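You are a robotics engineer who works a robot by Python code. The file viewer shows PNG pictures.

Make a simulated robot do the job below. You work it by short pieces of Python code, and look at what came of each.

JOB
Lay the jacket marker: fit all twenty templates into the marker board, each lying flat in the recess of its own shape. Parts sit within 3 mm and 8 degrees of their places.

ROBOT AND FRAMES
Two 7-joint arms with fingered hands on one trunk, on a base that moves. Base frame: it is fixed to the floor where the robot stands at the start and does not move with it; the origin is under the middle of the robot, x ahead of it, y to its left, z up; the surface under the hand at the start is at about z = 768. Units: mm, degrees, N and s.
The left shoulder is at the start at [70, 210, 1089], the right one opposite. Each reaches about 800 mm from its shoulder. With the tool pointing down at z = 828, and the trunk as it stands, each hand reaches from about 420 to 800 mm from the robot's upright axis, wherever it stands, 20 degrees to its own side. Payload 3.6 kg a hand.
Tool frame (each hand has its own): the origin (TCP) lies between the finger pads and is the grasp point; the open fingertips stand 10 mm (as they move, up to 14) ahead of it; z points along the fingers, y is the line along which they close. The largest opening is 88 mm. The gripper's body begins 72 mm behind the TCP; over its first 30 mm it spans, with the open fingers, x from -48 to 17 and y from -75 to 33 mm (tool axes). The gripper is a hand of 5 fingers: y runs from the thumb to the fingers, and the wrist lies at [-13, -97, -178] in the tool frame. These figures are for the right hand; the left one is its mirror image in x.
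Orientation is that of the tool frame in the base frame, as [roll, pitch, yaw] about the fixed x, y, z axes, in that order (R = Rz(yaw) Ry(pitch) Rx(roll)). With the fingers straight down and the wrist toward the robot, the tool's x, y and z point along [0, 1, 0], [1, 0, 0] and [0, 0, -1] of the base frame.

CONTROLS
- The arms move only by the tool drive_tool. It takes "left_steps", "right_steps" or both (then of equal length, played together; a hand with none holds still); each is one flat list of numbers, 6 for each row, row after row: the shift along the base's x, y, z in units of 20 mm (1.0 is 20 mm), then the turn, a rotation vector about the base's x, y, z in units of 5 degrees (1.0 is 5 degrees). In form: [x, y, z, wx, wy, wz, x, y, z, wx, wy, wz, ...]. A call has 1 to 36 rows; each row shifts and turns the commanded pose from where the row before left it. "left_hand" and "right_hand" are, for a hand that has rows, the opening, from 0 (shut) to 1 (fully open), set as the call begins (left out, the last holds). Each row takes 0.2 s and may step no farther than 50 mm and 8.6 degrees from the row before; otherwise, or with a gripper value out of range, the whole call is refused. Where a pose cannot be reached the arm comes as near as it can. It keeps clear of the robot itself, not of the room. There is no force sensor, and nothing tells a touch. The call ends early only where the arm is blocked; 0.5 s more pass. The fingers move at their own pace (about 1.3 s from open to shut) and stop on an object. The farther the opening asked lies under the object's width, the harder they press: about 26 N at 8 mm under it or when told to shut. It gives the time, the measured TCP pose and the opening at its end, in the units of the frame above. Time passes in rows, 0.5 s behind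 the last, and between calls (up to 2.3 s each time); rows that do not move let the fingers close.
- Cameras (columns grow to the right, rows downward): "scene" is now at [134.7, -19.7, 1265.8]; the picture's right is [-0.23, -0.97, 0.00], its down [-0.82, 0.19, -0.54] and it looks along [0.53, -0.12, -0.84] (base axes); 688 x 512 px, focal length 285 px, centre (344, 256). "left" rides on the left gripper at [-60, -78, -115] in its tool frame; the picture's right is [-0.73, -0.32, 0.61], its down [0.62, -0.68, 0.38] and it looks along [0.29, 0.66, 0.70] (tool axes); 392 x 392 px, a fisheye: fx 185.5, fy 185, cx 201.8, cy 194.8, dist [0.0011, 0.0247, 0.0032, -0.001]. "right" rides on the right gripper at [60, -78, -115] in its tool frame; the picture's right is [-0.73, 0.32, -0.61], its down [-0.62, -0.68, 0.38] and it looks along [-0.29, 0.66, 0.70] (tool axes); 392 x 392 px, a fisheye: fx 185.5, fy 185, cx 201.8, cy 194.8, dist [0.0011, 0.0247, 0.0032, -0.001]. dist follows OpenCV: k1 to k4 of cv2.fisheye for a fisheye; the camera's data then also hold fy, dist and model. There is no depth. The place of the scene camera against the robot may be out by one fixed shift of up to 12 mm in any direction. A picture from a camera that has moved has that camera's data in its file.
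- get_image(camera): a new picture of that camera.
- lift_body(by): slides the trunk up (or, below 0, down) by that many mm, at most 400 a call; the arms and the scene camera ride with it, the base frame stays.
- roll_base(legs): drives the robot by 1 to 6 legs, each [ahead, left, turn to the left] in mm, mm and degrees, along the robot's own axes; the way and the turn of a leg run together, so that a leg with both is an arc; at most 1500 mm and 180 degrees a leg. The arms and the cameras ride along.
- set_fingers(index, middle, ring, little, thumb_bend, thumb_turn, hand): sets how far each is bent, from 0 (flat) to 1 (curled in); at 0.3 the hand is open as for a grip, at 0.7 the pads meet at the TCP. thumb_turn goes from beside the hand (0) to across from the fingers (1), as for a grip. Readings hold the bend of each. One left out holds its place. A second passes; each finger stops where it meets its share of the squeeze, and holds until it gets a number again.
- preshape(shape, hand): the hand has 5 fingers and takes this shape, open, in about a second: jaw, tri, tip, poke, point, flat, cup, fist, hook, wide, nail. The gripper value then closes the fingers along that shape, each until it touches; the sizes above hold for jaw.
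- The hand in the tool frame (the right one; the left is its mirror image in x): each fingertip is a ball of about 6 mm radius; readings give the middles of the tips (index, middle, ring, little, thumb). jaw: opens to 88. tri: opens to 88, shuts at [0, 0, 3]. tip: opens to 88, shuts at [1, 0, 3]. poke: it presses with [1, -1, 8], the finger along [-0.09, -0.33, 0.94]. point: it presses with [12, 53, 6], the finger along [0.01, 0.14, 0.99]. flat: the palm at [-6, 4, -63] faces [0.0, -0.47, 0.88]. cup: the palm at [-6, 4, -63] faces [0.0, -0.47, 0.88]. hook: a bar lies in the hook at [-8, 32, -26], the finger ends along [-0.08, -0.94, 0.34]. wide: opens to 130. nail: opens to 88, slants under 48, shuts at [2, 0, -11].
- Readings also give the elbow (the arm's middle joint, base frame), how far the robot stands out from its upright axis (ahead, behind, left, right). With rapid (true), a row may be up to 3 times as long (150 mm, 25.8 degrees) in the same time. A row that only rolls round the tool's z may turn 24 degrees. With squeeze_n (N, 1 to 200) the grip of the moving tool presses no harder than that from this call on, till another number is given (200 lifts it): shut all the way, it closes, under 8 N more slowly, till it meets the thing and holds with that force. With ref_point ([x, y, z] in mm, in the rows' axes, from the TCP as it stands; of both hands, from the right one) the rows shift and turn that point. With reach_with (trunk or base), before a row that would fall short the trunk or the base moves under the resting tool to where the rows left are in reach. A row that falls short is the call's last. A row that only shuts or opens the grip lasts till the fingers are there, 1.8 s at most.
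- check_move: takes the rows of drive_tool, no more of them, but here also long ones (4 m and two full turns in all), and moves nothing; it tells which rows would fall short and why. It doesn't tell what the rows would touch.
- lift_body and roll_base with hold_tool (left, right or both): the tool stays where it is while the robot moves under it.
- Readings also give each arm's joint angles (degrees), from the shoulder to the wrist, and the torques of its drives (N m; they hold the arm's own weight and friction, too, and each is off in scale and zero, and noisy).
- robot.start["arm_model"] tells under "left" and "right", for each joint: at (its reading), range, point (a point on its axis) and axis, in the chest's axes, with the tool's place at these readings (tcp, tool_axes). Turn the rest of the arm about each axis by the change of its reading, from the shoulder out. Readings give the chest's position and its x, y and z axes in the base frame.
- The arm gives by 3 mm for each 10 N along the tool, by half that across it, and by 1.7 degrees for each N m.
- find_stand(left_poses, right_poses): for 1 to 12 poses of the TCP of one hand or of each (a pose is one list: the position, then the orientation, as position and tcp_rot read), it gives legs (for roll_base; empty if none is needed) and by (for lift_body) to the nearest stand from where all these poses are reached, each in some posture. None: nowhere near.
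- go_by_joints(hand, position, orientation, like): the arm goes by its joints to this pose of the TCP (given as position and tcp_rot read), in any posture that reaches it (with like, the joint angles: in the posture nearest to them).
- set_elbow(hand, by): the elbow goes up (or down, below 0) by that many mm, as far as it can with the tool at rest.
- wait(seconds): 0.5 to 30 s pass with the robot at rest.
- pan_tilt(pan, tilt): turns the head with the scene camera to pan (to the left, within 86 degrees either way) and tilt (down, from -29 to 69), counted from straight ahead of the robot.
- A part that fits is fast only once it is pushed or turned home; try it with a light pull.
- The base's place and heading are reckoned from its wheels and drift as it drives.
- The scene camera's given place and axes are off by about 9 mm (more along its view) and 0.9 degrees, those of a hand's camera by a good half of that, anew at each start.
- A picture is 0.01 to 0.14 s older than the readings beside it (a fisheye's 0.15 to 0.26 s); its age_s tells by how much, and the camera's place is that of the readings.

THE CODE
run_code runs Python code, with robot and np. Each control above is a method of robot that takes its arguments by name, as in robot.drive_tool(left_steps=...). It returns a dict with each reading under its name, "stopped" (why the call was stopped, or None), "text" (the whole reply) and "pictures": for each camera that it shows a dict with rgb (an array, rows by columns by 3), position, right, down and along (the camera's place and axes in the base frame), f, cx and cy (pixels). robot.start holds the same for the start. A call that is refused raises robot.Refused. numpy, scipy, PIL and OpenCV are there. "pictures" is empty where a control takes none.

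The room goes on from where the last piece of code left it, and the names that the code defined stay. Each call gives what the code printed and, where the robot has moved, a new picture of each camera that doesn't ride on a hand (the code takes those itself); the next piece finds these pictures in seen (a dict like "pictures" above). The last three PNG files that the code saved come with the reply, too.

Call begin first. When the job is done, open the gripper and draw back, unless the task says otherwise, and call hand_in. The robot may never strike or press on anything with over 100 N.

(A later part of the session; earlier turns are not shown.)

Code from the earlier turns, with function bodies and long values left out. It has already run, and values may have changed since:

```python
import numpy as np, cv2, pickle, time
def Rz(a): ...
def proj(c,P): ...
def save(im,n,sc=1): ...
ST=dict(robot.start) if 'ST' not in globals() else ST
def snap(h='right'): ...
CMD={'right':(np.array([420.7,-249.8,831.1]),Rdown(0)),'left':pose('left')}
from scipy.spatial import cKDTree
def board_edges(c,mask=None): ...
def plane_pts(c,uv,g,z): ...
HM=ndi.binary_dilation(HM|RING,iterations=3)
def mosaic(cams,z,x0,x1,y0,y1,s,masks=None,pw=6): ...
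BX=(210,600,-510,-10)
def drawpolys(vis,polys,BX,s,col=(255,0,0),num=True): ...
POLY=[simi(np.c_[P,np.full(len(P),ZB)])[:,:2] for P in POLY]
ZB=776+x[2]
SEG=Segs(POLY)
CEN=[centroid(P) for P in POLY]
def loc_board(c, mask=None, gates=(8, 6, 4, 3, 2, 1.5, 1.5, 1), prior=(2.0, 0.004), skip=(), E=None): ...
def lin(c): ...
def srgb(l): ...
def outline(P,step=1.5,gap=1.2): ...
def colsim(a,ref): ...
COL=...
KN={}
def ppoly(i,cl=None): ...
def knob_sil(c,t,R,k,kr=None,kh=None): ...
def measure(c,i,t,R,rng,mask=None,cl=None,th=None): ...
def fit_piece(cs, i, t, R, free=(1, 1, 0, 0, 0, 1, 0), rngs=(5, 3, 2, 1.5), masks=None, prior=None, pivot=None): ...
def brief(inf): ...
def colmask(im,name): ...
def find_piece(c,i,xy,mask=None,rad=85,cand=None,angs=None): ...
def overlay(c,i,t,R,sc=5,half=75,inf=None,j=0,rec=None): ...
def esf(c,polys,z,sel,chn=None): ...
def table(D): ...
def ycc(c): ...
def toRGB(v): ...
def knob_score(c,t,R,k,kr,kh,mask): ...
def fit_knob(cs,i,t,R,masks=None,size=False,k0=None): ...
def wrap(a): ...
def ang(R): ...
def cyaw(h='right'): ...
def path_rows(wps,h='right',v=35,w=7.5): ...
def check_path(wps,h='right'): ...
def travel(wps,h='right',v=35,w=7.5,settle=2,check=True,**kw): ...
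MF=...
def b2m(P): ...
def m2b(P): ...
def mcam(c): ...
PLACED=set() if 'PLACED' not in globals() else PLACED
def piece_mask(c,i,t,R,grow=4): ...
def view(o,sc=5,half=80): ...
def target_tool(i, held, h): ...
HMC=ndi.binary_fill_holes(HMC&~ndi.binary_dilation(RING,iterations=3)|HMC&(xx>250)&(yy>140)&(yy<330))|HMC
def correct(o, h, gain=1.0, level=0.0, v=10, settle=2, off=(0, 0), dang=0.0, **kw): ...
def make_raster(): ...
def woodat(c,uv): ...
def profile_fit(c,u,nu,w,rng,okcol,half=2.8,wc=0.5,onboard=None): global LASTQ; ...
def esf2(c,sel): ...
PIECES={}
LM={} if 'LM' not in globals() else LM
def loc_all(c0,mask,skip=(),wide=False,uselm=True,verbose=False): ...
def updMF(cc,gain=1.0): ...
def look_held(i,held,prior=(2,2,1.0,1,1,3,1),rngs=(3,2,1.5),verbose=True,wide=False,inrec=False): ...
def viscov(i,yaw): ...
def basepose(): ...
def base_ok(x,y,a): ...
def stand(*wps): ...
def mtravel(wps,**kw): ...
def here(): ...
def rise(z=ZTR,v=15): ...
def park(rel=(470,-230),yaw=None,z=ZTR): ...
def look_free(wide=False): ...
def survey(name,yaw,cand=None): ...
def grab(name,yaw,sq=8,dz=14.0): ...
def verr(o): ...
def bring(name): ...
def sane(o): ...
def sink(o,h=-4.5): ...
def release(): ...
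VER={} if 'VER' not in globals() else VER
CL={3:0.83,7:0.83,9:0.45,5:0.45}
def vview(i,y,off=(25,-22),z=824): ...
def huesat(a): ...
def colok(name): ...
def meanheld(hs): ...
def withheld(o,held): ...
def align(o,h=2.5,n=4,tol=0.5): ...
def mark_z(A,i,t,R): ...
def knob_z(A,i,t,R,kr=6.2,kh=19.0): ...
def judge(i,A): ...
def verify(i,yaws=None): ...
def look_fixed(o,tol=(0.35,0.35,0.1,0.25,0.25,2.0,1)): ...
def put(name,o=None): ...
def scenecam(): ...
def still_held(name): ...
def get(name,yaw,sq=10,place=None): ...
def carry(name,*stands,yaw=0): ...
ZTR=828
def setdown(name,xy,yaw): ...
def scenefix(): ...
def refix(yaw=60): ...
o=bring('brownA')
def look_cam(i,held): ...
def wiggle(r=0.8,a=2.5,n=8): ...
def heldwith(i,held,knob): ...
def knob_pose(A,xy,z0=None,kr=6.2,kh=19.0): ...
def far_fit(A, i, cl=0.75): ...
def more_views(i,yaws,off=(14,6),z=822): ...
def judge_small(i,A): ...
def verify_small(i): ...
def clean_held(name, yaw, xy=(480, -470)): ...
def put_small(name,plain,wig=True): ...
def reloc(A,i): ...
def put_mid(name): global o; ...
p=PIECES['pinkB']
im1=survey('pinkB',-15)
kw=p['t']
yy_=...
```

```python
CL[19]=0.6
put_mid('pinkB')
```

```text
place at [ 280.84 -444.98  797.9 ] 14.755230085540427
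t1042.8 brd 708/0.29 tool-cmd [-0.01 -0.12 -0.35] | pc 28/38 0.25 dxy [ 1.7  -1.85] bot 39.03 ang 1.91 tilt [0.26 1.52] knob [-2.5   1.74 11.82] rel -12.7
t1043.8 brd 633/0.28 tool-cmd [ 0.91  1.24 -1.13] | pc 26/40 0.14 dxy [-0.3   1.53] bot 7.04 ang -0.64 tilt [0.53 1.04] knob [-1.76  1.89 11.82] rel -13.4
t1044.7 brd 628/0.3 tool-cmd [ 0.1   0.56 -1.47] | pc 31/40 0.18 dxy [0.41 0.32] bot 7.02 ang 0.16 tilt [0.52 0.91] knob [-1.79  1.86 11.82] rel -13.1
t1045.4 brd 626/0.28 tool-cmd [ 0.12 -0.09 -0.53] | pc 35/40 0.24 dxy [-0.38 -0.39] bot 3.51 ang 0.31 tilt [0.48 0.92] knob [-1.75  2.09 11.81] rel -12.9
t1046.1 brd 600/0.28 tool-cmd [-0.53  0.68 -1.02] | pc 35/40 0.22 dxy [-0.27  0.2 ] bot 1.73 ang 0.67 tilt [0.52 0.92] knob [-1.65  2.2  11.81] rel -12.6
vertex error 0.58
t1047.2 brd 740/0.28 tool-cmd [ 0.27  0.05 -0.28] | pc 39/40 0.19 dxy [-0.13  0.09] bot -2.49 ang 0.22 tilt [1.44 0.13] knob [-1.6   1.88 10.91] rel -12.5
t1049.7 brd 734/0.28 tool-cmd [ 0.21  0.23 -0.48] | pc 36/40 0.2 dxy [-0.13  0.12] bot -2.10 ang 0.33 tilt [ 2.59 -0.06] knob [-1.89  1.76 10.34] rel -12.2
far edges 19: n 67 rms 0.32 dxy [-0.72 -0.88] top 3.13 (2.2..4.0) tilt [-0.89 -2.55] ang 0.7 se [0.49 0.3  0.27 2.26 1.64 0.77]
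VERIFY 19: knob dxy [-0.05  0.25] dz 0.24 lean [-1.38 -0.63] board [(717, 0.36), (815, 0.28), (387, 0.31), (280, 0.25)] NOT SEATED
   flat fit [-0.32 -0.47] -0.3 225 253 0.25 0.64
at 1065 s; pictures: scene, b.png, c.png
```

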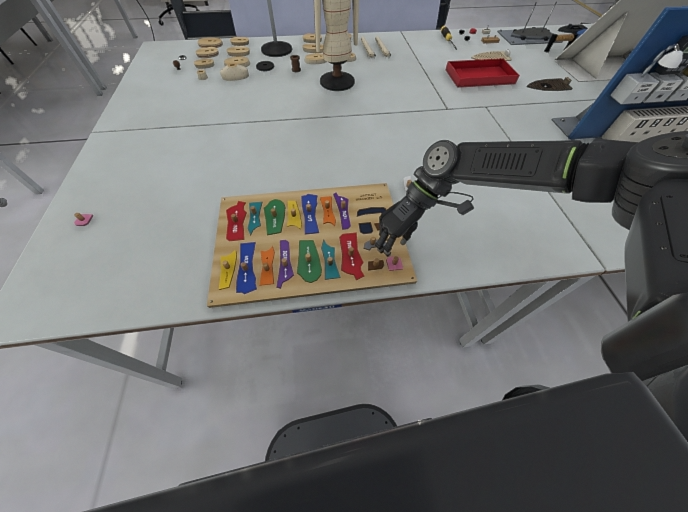

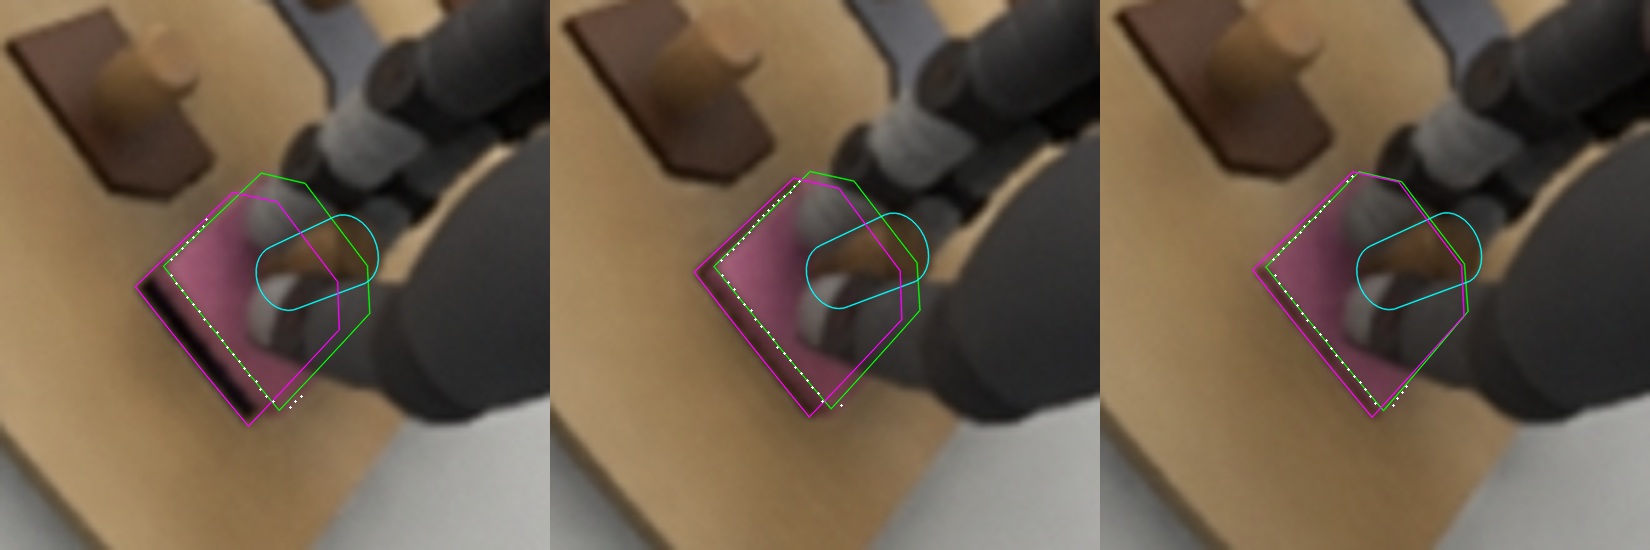

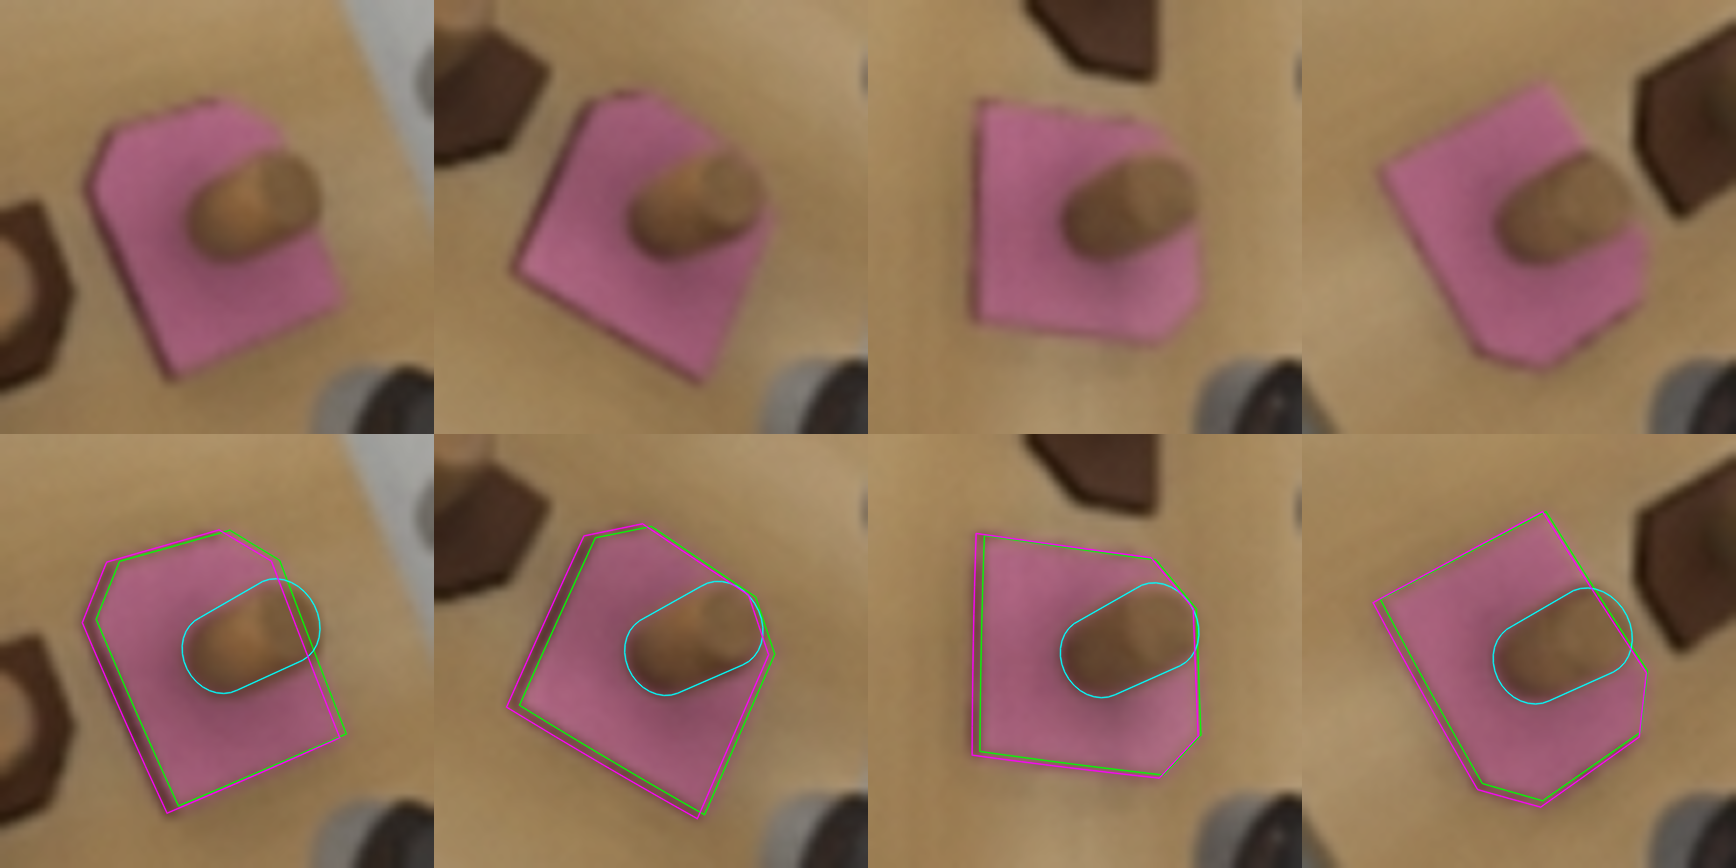

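```python
PLACED.add(19); LM[19]=(VER[19]['t'],VER[19]['R']); CL[19]=0.64
park(yaw=60); stand((30,-370))
im1=survey('white',88); save(im1,'a.png'); p=PIECES['white']; c=p['c']
u=proj(c,p['t']+Rz(p['a'])@[0,20,0]).astype(int); print(c['rgb'][u[1]-2:u[1]+3,u[0]-2:u[0]+3].mean((0,1)))
ys=range(-45,136,15); print(list(ys)); print(np.array([viscov(14,y) for y in ys]).T)
```

```text
base [  42.3 -377.9   -1.3]
board 165 0.18 False [-0.9   0.72  0.45 -0.03  0.    0.06]
white [(14, 0.83, 119, 0.27, array([ 528.56, -575.2 ,  765.41]), 86.4)]
cl 1.13
knob [ 1.49 -0.57]
[181.28 176.44 173.6 ]
[-45, -30, -15, 0, 15, 30, 45, 60, 75, 90, 105, 120, 135]
[[0.93 0.97 1.08 0.81 0.93 0.9  0.93 0.85 0.73 0.67 0.82 0.87 1.01]
 [0.43 0.43 0.41 0.56 0.64 0.69 0.7  0.71 0.69 0.51 0.44 0.44 0.43]]
at 1073 s; pictures: scene, a.png
```

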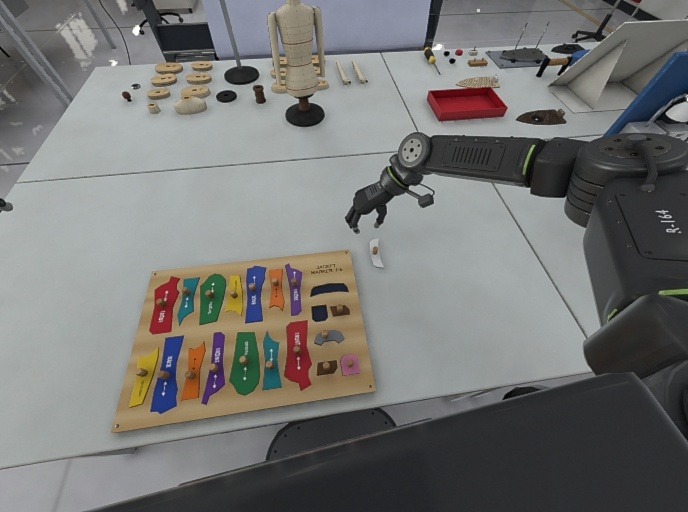

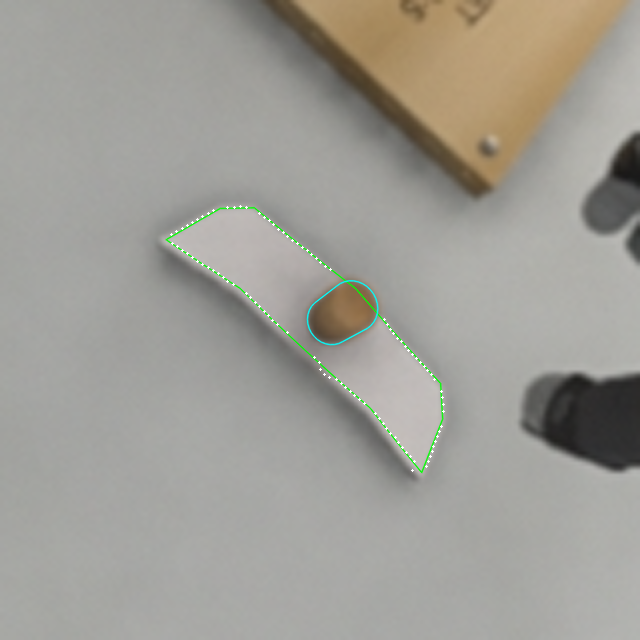

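```python
COL['white']=(200,195,193)
try: save(grab('white',112,sq=8),'a.png')
except RuntimeError as e: print(e)
print('held' in p, ST['right_gripper_width'],ST['right_bend'],CMD['right'][0])
if 'held' in p:
    rise(); save(clean_held('white',26,(500,-420)),'b.png')
```

```text
pre 60 82 0.19 [ 529.19 -573.66  765.43] 86.3 knob [ 0.45 -0.31] cl 1.19
held 33 92 0.29 tilt [ 0.2  -0.39] knob [ 2.63 -2.61 12.08] rel -21.9 w 7.5
poor fit after grasp
True 7.5 [0.67, 0.7, 1.0, 1.0, 0.66, 1.0] [ 537.01 -567.71  801.99]
clean 42 92 0.33 knob [ 1.91 -2.22 12.07] rel -18.4 tilt [-0.25 -0.02]
Traceback (most recent call last):
  File "code85", line 7, in <module>
    rise(); save(clean_held('white',26,(500,-420)),'b.png')
                 ~~~~~~~~~~^^^^^^^^^^^^^^^^^^^^^^^
RuntimeError: grip in doubt
at 1084 s; pictures: scene, err.png
```

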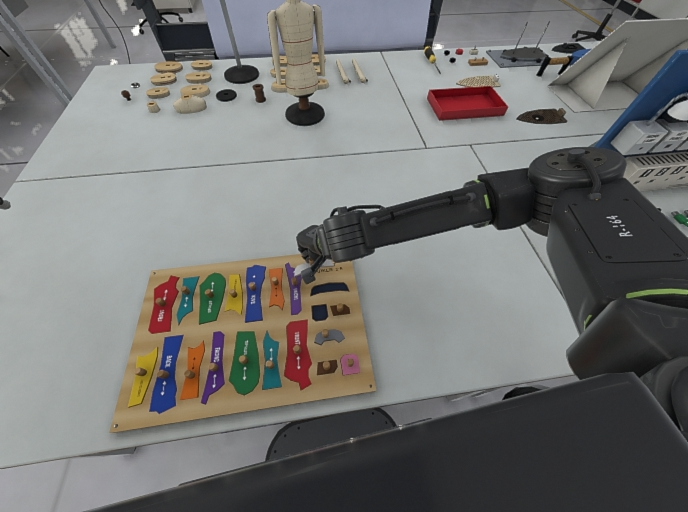

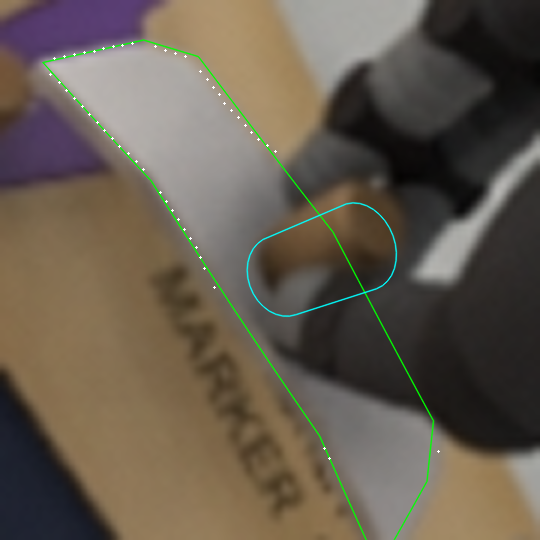

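```python
src=open('lib15.py').read().replace("(a<6)&(b>0.55)&((a2>6)|(b2<b*0.93))","(a<7)&(b>0.33)&((a2>a+4)|(b2<b*0.88))")
open('lib15.py','w').write(src); exec(src); CL[14]=0.85
P,a=target_tool(14,p['held'],8); mtravel([([P[0],P[1],ZTR],a)])
o=look_held(14,p['held'],wide=True,prior=(2.5,2.5,0.3,1.5,1.5,6,1),rngs=(5,3,2,1.5)); im1=view(o,5,60)
P,a=target_tool(14,o['held'],9); mtravel([(P,a)],v=12,check=False)
o=look_held(14,o['held'],prior=(1.5,1.5,0.3,1,1,4,1)); save(np.hstack([im1,view(o,5,60)]),'b.png')
```

```text
t1085.2 brd 1154/0.33 tool-cmd [ 0.71 -0.38 -0.79] | pc 66/85 0.29 dxy [-2.13  1.38] bot 37.92 ang 1.26 tilt [0.09 1.36] knob [ 2.04 -1.51 12.  ] rel -17.5
t1086.4 brd 1036/0.35 tool-cmd [-0.34 -0.08 -0.31] | pc 83/87 0.18 dxy [-0.6   0.51] bot 8.97 ang -0.87 tilt [1.47 2.5 ] knob [ 2.72 -1.58 11.72] rel -18.6
at 1086 s; pictures: scene, b.png
```

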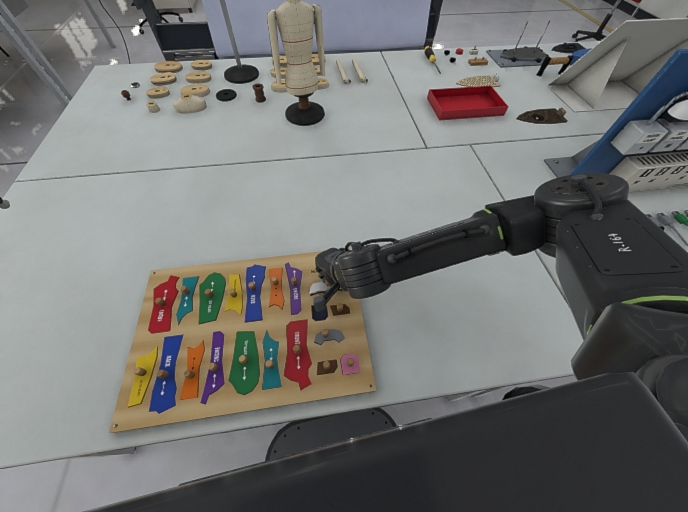

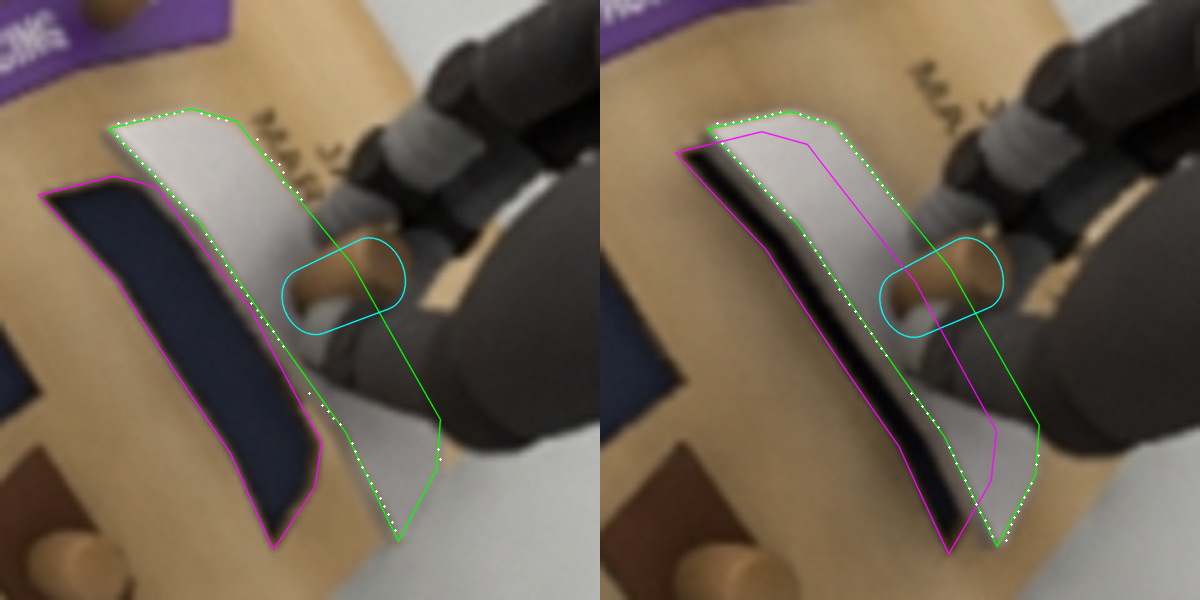

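```python
o=align(o); im2=view(o,5,60); o=sink(o,-4.2); wiggle(0.6,1.0)
o=look_held(14,o['held'],prior=(1.5,1.5,1.0,2,2,3,1),inrec=True); save(np.hstack([im2,view(o,5,60)]),'b.png')
release(); rise(); park(yaw=20); stand((-20,-240)); ok,im=verify_small(14); save(im,'c.png')
```

```text
t1087.2 brd 1024/0.34 tool-cmd [ 0.3  -0.15 -1.06] | pc 82/88 0.15 dxy [ 0.39 -0.12] bot 6.55 ang -0.57 tilt [0.84 1.12] knob [ 3.07 -1.44 11.67] rel -18.9
t1087.8 brd 1030/0.36 tool-cmd [ 0.58 -0.54 -0.09] | pc 81/87 0.14 dxy [ 0.47 -0.26] bot 3.50 ang -0.07 tilt [0.8  1.03] knob [ 3.03 -1.38 11.66] rel -18.9
vertex error 0.56
t1089.4 brd 1010/0.35 tool-cmd [-0.08 -0.05  0.93] | pc 80/83 0.11 dxy [-0.34  0.23] bot -1.45 ang -0.77 tilt [-0.2  1. ] knob [ 2.87 -1.35  9.91] rel -19.6
t1091.9 brd 1005/0.35 tool-cmd [-0.04  0.43  0.66] | pc 80/81 0.12 dxy [-0.38  0.34] bot -1.47 ang -0.67 tilt [-0.2   0.82] knob [ 2.54 -1.5   9.67] rel -19.6
base [ -27.8 -232.5   -1.6]
far edges 14: n 107 rms 0.14 dxy [0.37 0.02] top 2.50 (2.3..2.8) tilt [ 0.88 -0.17] ang -0.1 se [0.36 0.52 0.3  1.23 1.81 0.63]
VERIFY 14: knob dxy [ 1.42 -0.17] dz 0.27 lean [-1.01 -0.68] board [(701, 0.35), (930, 0.36), (1007, 0.26), (598, 0.28)] SEATED
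   flat fit [ 0.75 -0.04] 0.1 417 441 0.23 0.92
at 1111 s; pictures: scene, b.png, c.png
```

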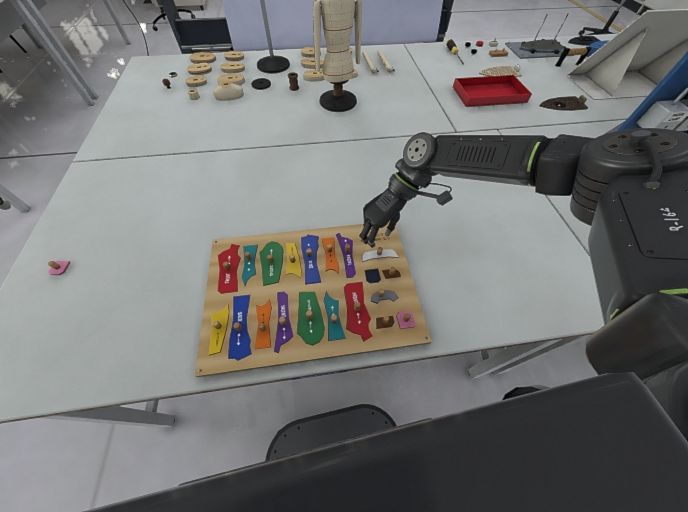

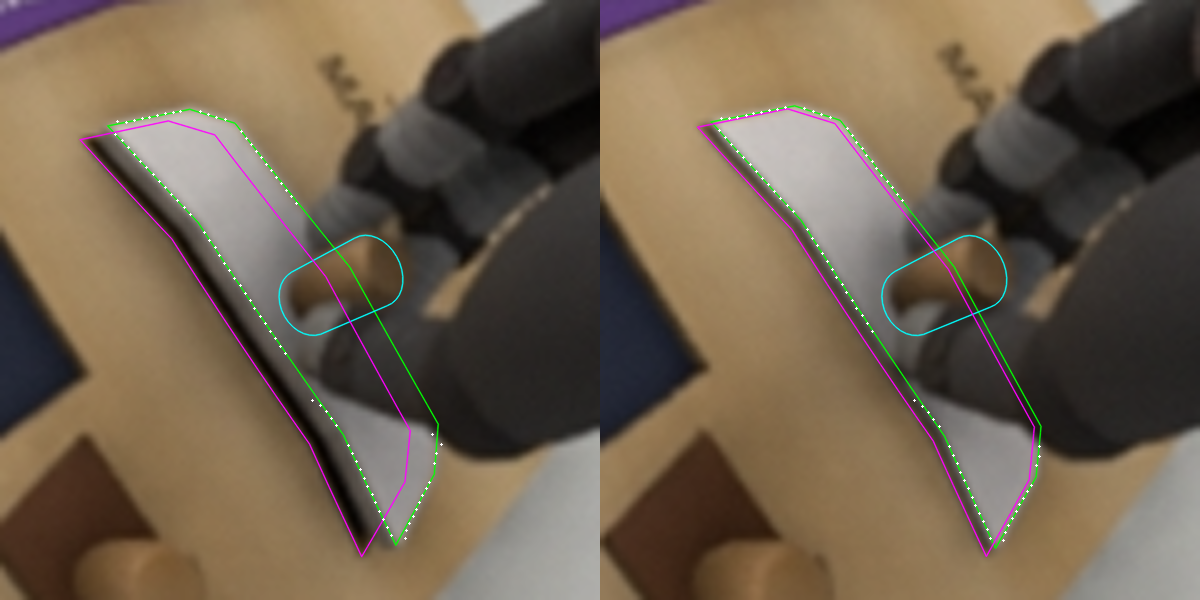

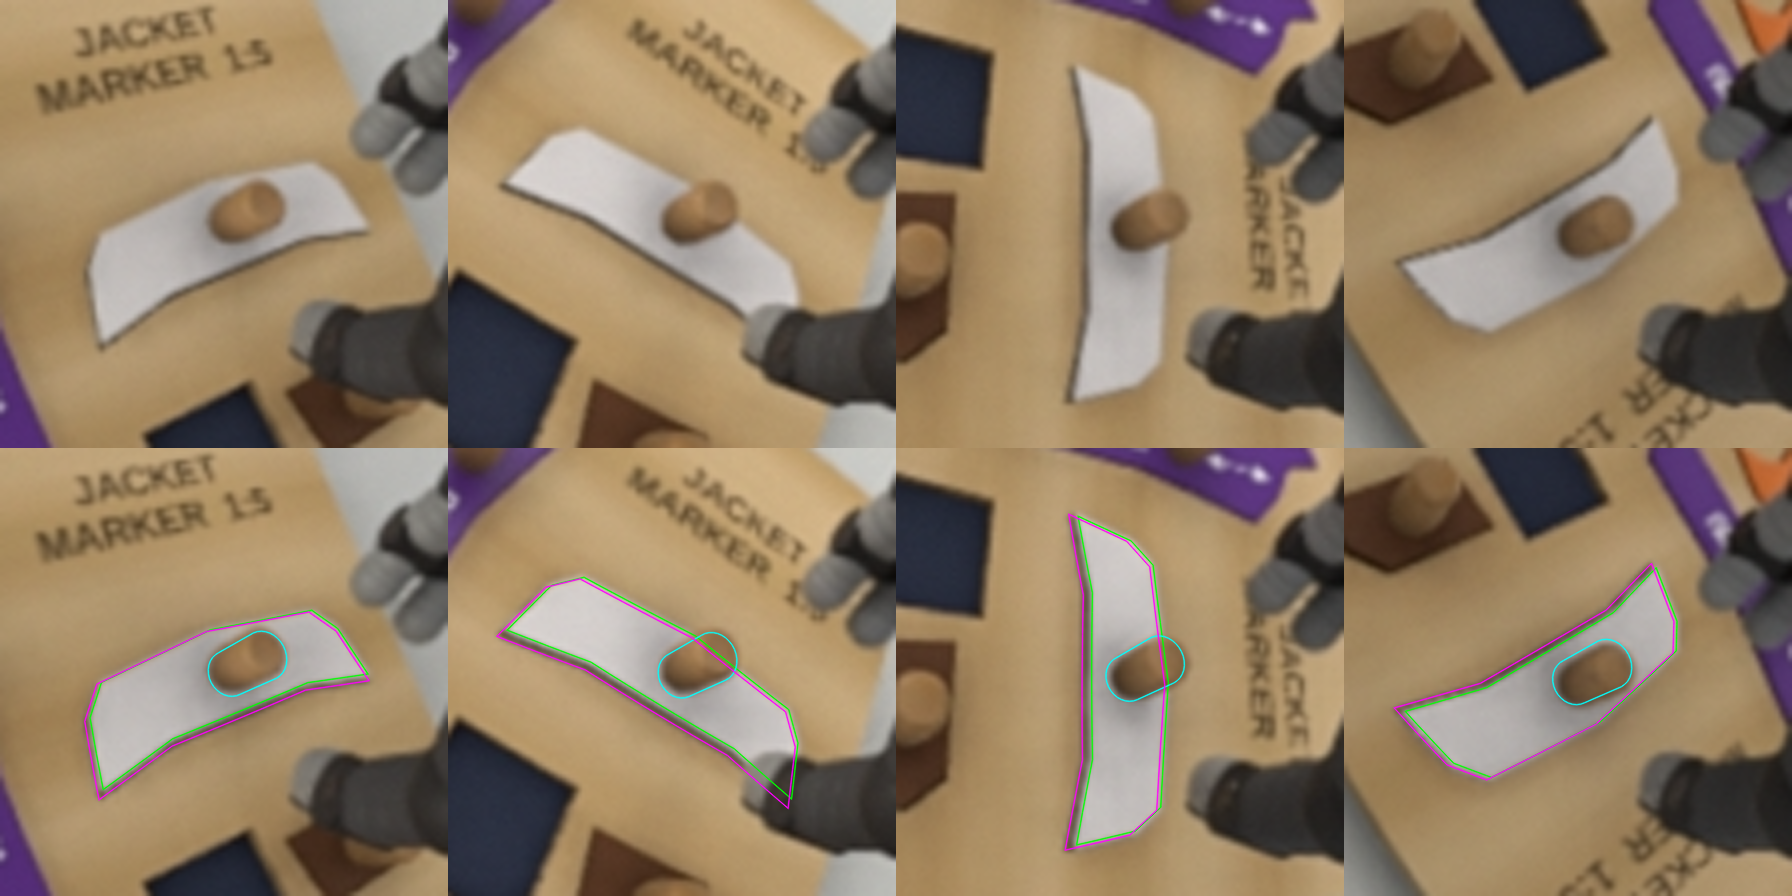

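```python
park(yaw=0); stand((-20,0),(-10,520))
get('pinkA',3,place=8,sq=8)
carry('pinkA',(-80,-190,0),yaw=8)
mtravel([([425,-450,ZTR],8)])
c=snap(); c0=mcam(c); uv,g=board_edges(c0,HMC); p_,n_,s_=plane_pts(c0,uv,g,ZB); k=(np.abs(p_-CEN[15])<60).all(1); p_,n_=p_[k],n_[k]
m=SEG.pid[SEG.ids]==15; tr=cKDTree(np.c_[SEG.pts[m],SEG.N[SEG.ids][m]*6])
best=max(((tr.query(np.c_[p_+[dx,dy],n_*6],distance_upper_bound=1.8)[0]<1.8).sum(),dx,dy) for dx in range(-25,26) for dy in range(-25,26)); print(best,len(p_))
MF['t']+=np.array([best[1],best[2],0.])
o=look_held(15,PIECES['pinkA']['held']); o=look_held(15,o['held']); save(view(o,4,100),'b.png')
```

```text
base [-19.2 535.4   1. ]
board 0 9 False [0. 0. 0. 0. 0. 0.]
pinkA [(15, 0.94, 77, 0.18, array([597.92, 309.68, 765.33]), -8.1)]
cl 0.36
knob [-0.38 -0.21]
pre 52 52 0.17 [596.26 310.92 765.27] -8.5 knob [-0.36  0.05] cl 0.44
held 30 36 0.24 tilt [-0.25  0.  ] knob [-0.69 -1.06 12.07] rel -8.4 w 5.7
grip 35 36 0.2 knob [-0.34 -1.08 12.12] rel -10.3 tilt [-0.26 -0.32] w 5.7 [0.69, 0.7, 1.0, 1.0, 0.64, 1.0]
base [ -91.8 -204.8   -0.2]
grip 30 37 0.34 knob [ 1.   -1.35 12.17] rel -10.7 tilt [-0.29 -0.33] w 5.5 [0.69, 0.7, 1.0, 1.0, 0.64, 1.0]
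(np.int64(99), 6, 1) 104
t1137.9 brd 1172/0.34 tool-cmd [ 0.14 -0.15 -0.05] | pc 22/38 0.28 dxy [ 29.32 -38.93] bot 38.71 ang -0.59 tilt [-0.67 -0.21] knob [ 0.06 -1.52 12.16] rel -9.0
t1137.9 brd 1178/0.33 tool-cmd [ 0.14 -0.15 -0.07] | pc 21/38 0.2 dxy [ 29.33 -39.24] bot 38.70 ang 0.57 tilt [-0.67 -0.23] knob [-0.27 -1.61 12.16] rel -7.9
at 1138 s; pictures: scene, a.png, b.png
```

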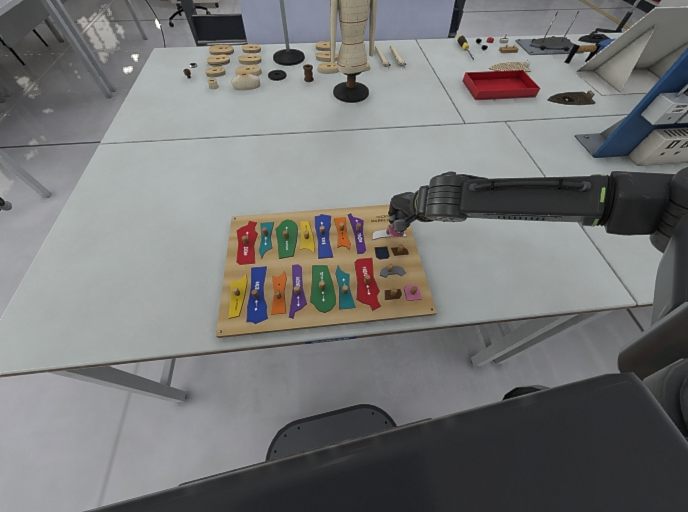

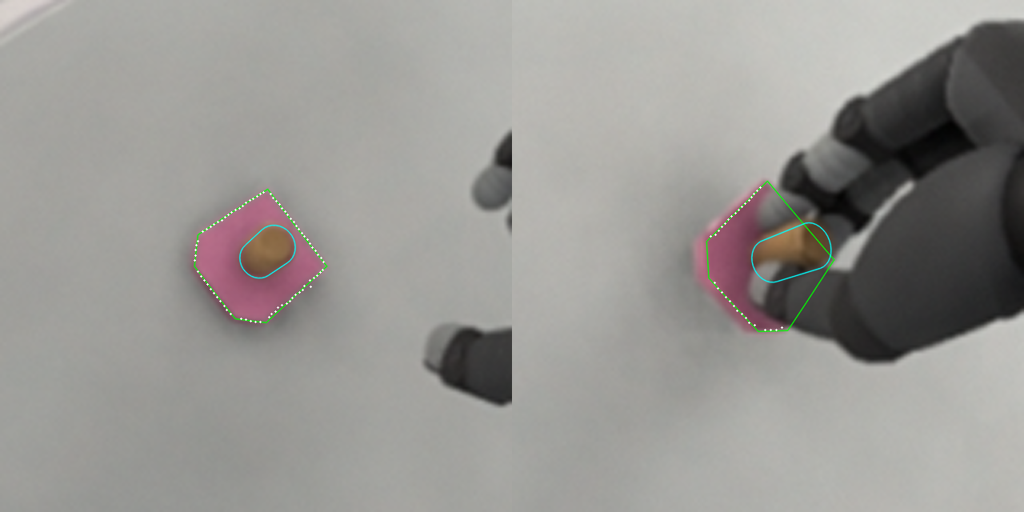

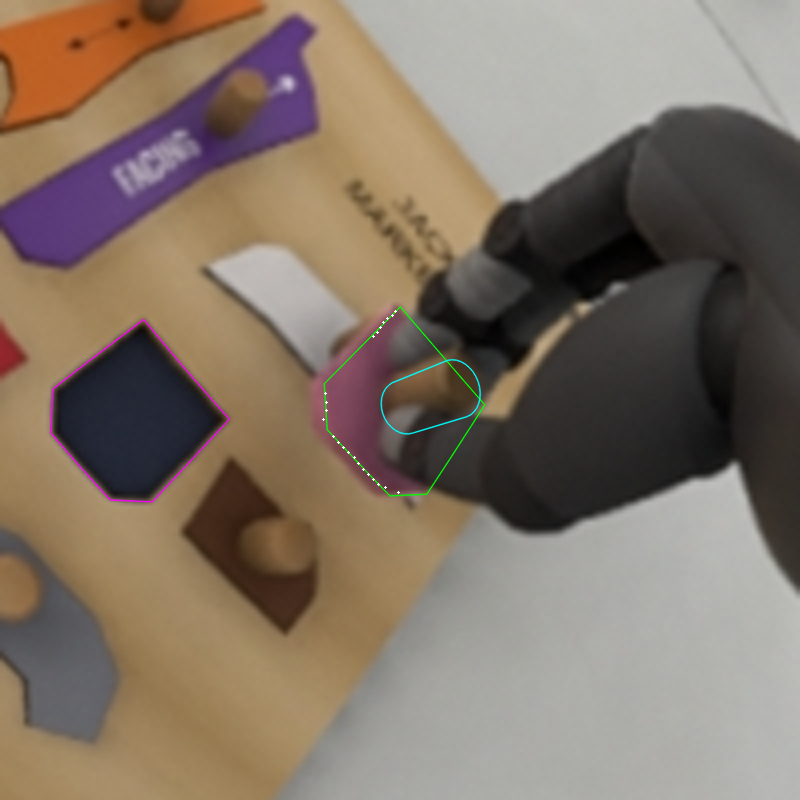

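```python
updMF(o['c']); CL[15]=0.6
P,a=target_tool(15,o['held'],9); mtravel([([P[0],P[1],ZTR],a)],settle=0); mtravel([(P,a)],v=12,check=False)
o=look_held(15,o['held']); im1=view(o,5,55); o=align(o); im2=view(o,5,55); o=sink(o,-4.2); wiggle(0.6,1.5)
o=look_held(15,o['held'],prior=(1.5,1.5,1.0,2,2,3,1),inrec=True); save(np.hstack([im1,im2,view(o,5,55)]),'b.png')
release(); ok,im=verify_small(15); save(im,'c.png')
```

```text
t1139.9 brd 1411/0.34 tool-cmd [-0.39 -0.38  0.61] | pc 31/38 0.31 dxy [1.08 0.87] bot 9.82 ang -2.59 tilt [-0.74 -0.29] knob [ 0.68 -1.49 12.16] rel -10.4
t1140.6 brd 1402/0.32 tool-cmd [-0.26 -0.35 -0.66] | pc 29/38 0.28 dxy [-0.23  0.43] bot 6.09 ang -0.22 tilt [-0.68 -0.26] knob [ 0.49 -1.48 12.16] rel -9.9
t1141.6 brd 1385/0.31 tool-cmd [ 0.78  0.31 -0.33] | pc 34/37 0.24 dxy [ 0.91 -0.69] bot 2.87 ang -1.30 tilt [-0.58 -0.25] knob [ 0.63 -1.11 12.15] rel -11.9
t1142.3 brd 1375/0.34 tool-cmd [ 1.   -0.27 -0.95] | pc 32/37 0.22 dxy [ 0.74 -0.42] bot 1.85 ang -0.44 tilt [-0.56 -0.22] knob [ 0.76 -0.85 12.14] rel -11.5
t1143.0 brd 1382/0.34 tool-cmd [ 0.13 -0.31 -0.98] | pc 23/38 0.26 dxy [-0.43  0.64] bot 2.43 ang 2.49 tilt [-0.43 -0.24] knob [ 0.71 -0.85 12.13] rel -9.1
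t1143.9 brd 1387/0.35 tool-cmd [-0.42 -0.25 -0.43] | pc 26/38 0.27 dxy [-0.72  0.3 ] bot 3.05 ang 2.44 tilt [-0.39 -0.22] knob [ 0.77 -0.85 12.13] rel -7.7
vertex error 1.73
t1145.2 brd 1323/0.32 tool-cmd [0.25 0.73 0.22] | pc 35/38 0.23 dxy [-0.15  0.18] bot -2.57 ang 1.75 tilt [ 0.58 -1.63] knob [ 0.27 -1.02 11.1 ] rel -7.1
t1147.7 brd 1327/0.34 tool-cmd [ 0.13  0.73 -0.24] | pc 35/38 0.18 dxy [0.08 0.17] bot -2.83 ang 1.15 tilt [ 1.45 -3.24] knob [ 0.77 -1.25 10.95] rel -7.6
far edges 15: n 74 rms 0.37 dxy [-0.65  0.37] top 2.54 (2.3..2.8) tilt [-0.34  0.69] ang 0.6 se [0.28 0.24 0.18 1.59 1.38 0.68]
VERIFY 15: knob dxy [-0.13  0.  ] dz -0.08 lean [-1.15 -1.1 ] board [(1054, 0.32), (1375, 0.32), (982, 0.33), (759, 0.33)] SEATED
   flat fit [-0.52  0.49] 0.2 234 248 0.25 0.8
at 1163 s; pictures: scene, b.png, c.png
```

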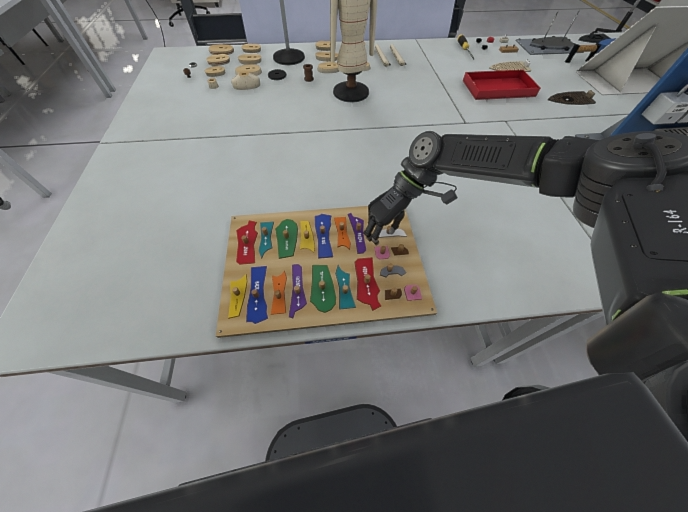

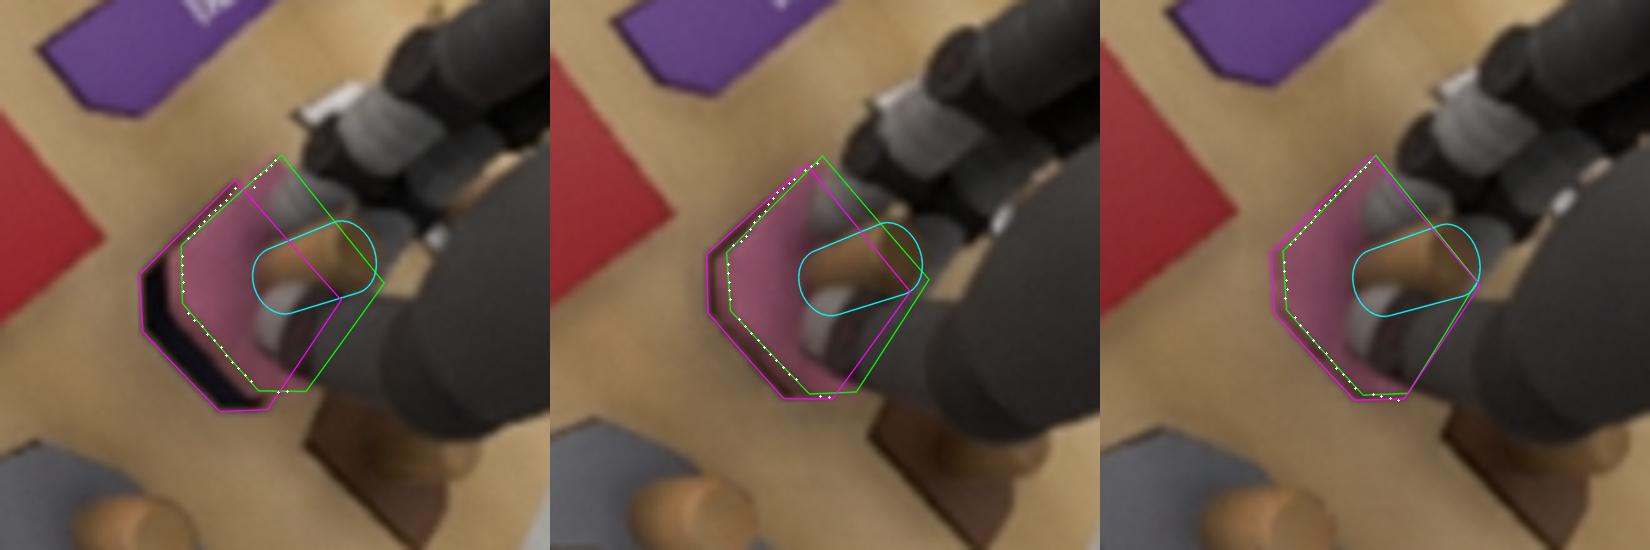

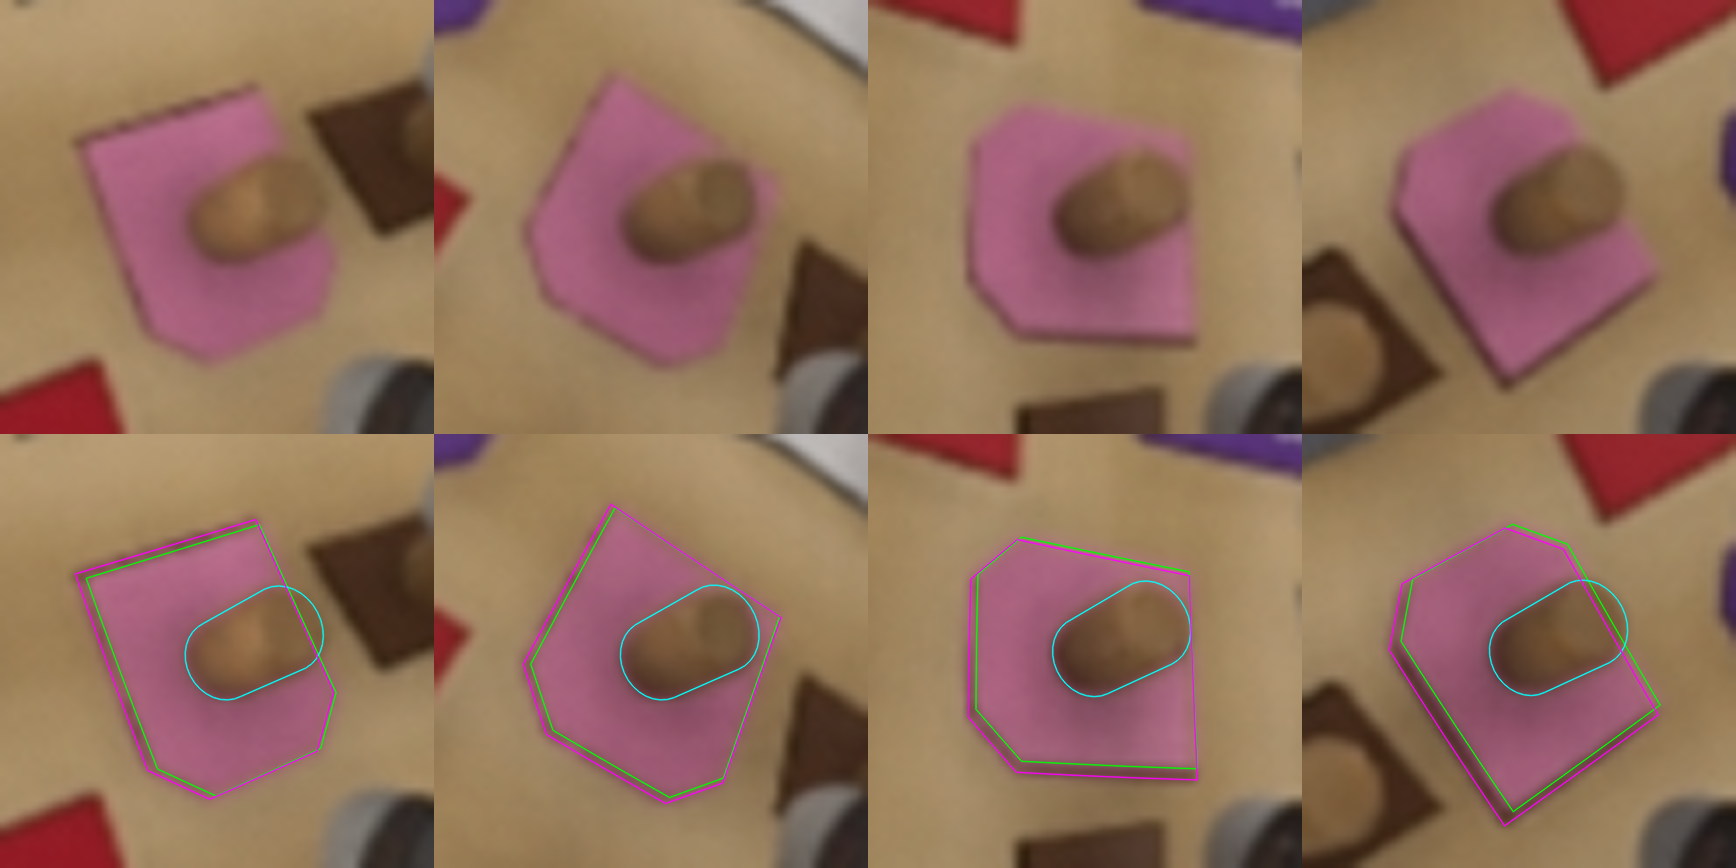

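```python
rise(835); FV=[]
def fview(x,y,yaw,z=832):
    if not check_path([(m2b([x,y,z]),yaw-MF['a'])]).startswith('every'): print('skip',x,y,yaw); return
    mtravel([([x,y,z],yaw)]); c=snap(); cc,bi=loc_all(mcam(c),HM); cc,bi=loc_all(cc,HM); cc['inrec']=True; cc['bi']=bi
    if bi['n']>300 and bi['sd']<0.4: updMF(cc); FV.append(cc)
    else: print('weak',x,y,yaw,bi)
for v in((440,-420,105),(300,-420,110),(320,-330,100),(470,-330,95),(480,-400,20),(370,-450,15),(290,-440,15),(290,-450,-45),(400,-460,-50),(470,-370,-45),(320,-340,-30)): fview(*v)
park(yaw=0,z=835); stand((-90,40))
for v in((320,-250,-45),(470,-270,-40),(480,-160,-35),(330,-140,-35),(340,-100,20),(490,-120,20),(490,-240,20),(340,-230,20),(340,-190,100),(350,-80,100),(480,-100,85),(470,-210,85)): fview(*v)
print(len(FV),[c['bi']['sd'] for c in FV])
for i in range(20):
    A_=[]
    for c in FV:
        u=proj(c,np.r_[CEN[i],ZB+2]); d=np.linalg.norm(c['position']-np.r_[CEN[i],ZB])
        if d<265 and (u>20).all() and (u<372).all() and not HM[int(u[1]),int(u[0])]: A_.append((d,c))
    A_=[c for d,c in sorted(A_,key=lambda z:z[0])[:8]]
    t_,R_=far_fit(A_,i)
    if i<14: z,q=mark_z(A_,i,*LM[i]); print('      views',len(A_),'marks',round(z-ZB,2),round(q,2))
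    else: print('      views',len(A_),'knob',knob_pose(A_,LM[i][0][:2]+KN[i]))
MO=mosaic(FV,ZB+2.4,*BX,3,HM,pw=14); save(drawpolys(MO.astype(np.uint8),POLY,BX,3,(255,255,255),num=False),'a.png')
```

```text
skip 290 -450 -45
base [-92.6  46.7   0.4]
22 [0.32, 0.33, 0.34, 0.36, 0.32, 0.32, 0.31, 0.34, 0.34, 0.34, 0.34, 0.35, 0.3, 0.29, 0.3, 0.35, 0.38, 0.3, 0.35, 0.35, 0.31, 0.32]
far edges 0: n 226 rms 0.17 dxy [-0.42  0.33] top 2.54 (1.9..3.2) tilt [0.31 0.98] ang 0.5 se [0.2  0.24 0.27 0.68 0.36 0.27]
      views 4 marks 2.23 0.83
far edges 1: n 262 rms 0.15 dxy [-0.51  0.26] top 1.98 (1.6..2.4) tilt [-0.44 -0.36] ang 0.2 se [0.16 0.08 0.12 0.59 0.21 0.1 ]
      views 5 marks 2.07 0.92
far edges 2: n 313 rms 0.21 dxy [ 0.61 -0.06] top 2.19 (1.7..2.8) tilt [-0.34 -1.  ] ang -0.4 se [0.18 0.17 0.09 0.66 0.21 0.1 ]
      views 7 marks 2.4 0.83
far edges 3: n 303 rms 0.28 dxy [-1.08  0.21] top 2.64 (2.0..3.2) tilt [-0.26 -1.93] ang 0.5 se [0.14 0.11 0.1  0.72 0.18 0.11]
      views 8 marks 2.93 0.76
far edges 4: n 324 rms 0.11 dxy [0.46 0.06] top 2.36 (2.3..2.4) tilt [ 0.01 -0.04] ang -0.0 se [0.12 0.11 0.08 0.5  0.11 0.07]
      views 7 marks 2.57 0.84
far edges 5: n 328 rms 0.19 dxy [ 0.56 -0.19] top 2.35 (2.0..2.7) tilt [0.28 0.38] ang -0.2 se [0.18 0.09 0.13 0.62 0.22 0.12]
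      views 7 marks 2.41 0.89
far edges 6: n 290 rms 0.22 dxy [-0.53 -0.39] top 2.49 (2.1..3.0) tilt [0.07 1.44] ang -0.1 se [0.14 0.08 0.08 0.62 0.13 0.08]
      views 6 marks 2.32 0.81
far edges 7: n 191 rms 0.23 dxy [0.17 1.16] top 1.95 (1.6..2.3) tilt [-0.26  0.42] ang -0.3 se [0.27 0.17 0.21 0.92 0.45 0.36]
      views 6 marks 2.99 0.71
far edges 8: n 501 rms 0.18 dxy [-0.45 -0.63] top 2.16 (2.0..2.3) tilt [-0.07 -0.17] ang -0.0 se [0.09 0.08 0.06 0.47 0.09 0.06]
      views 7 marks 2.28 0.81
far edges 9: n 262 rms 0.13 dxy [-0.44  0.25] top 2.25 (1.9..2.6) tilt [0.02 0.94] ang -0.2 se [0.1  0.09 0.08 0.58 0.15 0.09]
      views 8 marks 2.32 0.58
far edges 10: n 328 rms 0.20 dxy [ 0.59 -0.61] top 2.28 (2.1..2.4) tilt [-0.04 -0.45] ang -0.1 se [0.13 0.07 0.08 0.61 0.15 0.07]
      views 8 marks 2.37 0.84
far edges 11: n 453 rms 0.17 dxy [ 0.61 -0.58] top 2.32 (1.9..2.8) tilt [ 0.12 -0.71] ang -0.3 se [0.12 0.1  0.06 0.36 0.13 0.09]
      views 8 marks 2.53 0.77
far edges 12: n 357 rms 0.16 dxy [-0.11 -0.55] top 2.03 (1.9..2.2) tilt [0.06 0.53] ang 0.0 se [0.12 0.11 0.07 0.72 0.12 0.08]
      views 8 marks 2.42 0.88
far edges 13: n 531 rms 0.18 dxy [-0.03 -0.42] top 2.26 (2.0..2.5) tilt [-0.   0.5] ang 0.0 se [0.08 0.08 0.06 0.36 0.1  0.06]
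      views 8 marks 2.35 0.67
far edges 14: n 115 rms 0.18 dxy [ 0.56 -0.67] top 2.10 (0.9..3.7) tilt [ 1.82 -1.68] ang 0.4 se [0.28 0.54 0.31 1.23 1.67 0.47]
      views 4 knob [ 1.15 -0.3  -0.18 -1.06 -0.06]
far edges 15: n 94 rms 0.16 dxy [-0.95  0.04] top 2.28 (1.9..2.7) tilt [-1.12 -0.3 ] ang 0.5 se [0.28 0.17 0.16 1.1  1.32 0.58]
      views 8 knob [-0.22 -0.25  0.25 -0.03  0.1 ]
far edges 16: n 56 rms 0.22 dxy [0.13 0.34] top 2.37 (2.0..2.7) tilt [ 0.32 -1.  ] ang -1.4 se [0.5  0.33 0.23 2.12 2.6  1.18]
      views 7 knob [-0.39  0.09  0.72 -1.18  1.29]
far edges 17: n 150 rms 0.23 dxy [ 0.48 -0.71] top 2.71 (2.5..2.9) tilt [-0.52 -0.16] ang -1.2 se [0.16 0.18 0.13 0.57 1.47 0.38]
      views 8 knob [-0.33 -0.3   0.04  1.47  0.02]
far edges 18: n 52 rms 0.22 dxy [0.81 0.54] top 2.30 (1.9..2.7) tilt [-1.17 -0.54] ang -0.1 se [0.33 0.27 0.17 1.12 2.7  0.58]
      views 6 knob [ 0.01  0.55  1.06  0.68 -0.65]
far edges 19: n 65 rms 0.23 dxy [-0.38 -0.12] top 2.45 (1.9..3.0) tilt [-1.45  0.53] ang -0.1 se [0.44 0.25 0.18 1.61 1.92 0.94]
      views 6 knob [-0.49 -0.11 -0.36 -0.83 -0.28]
at 1208 s; pictures: scene, a.png
```

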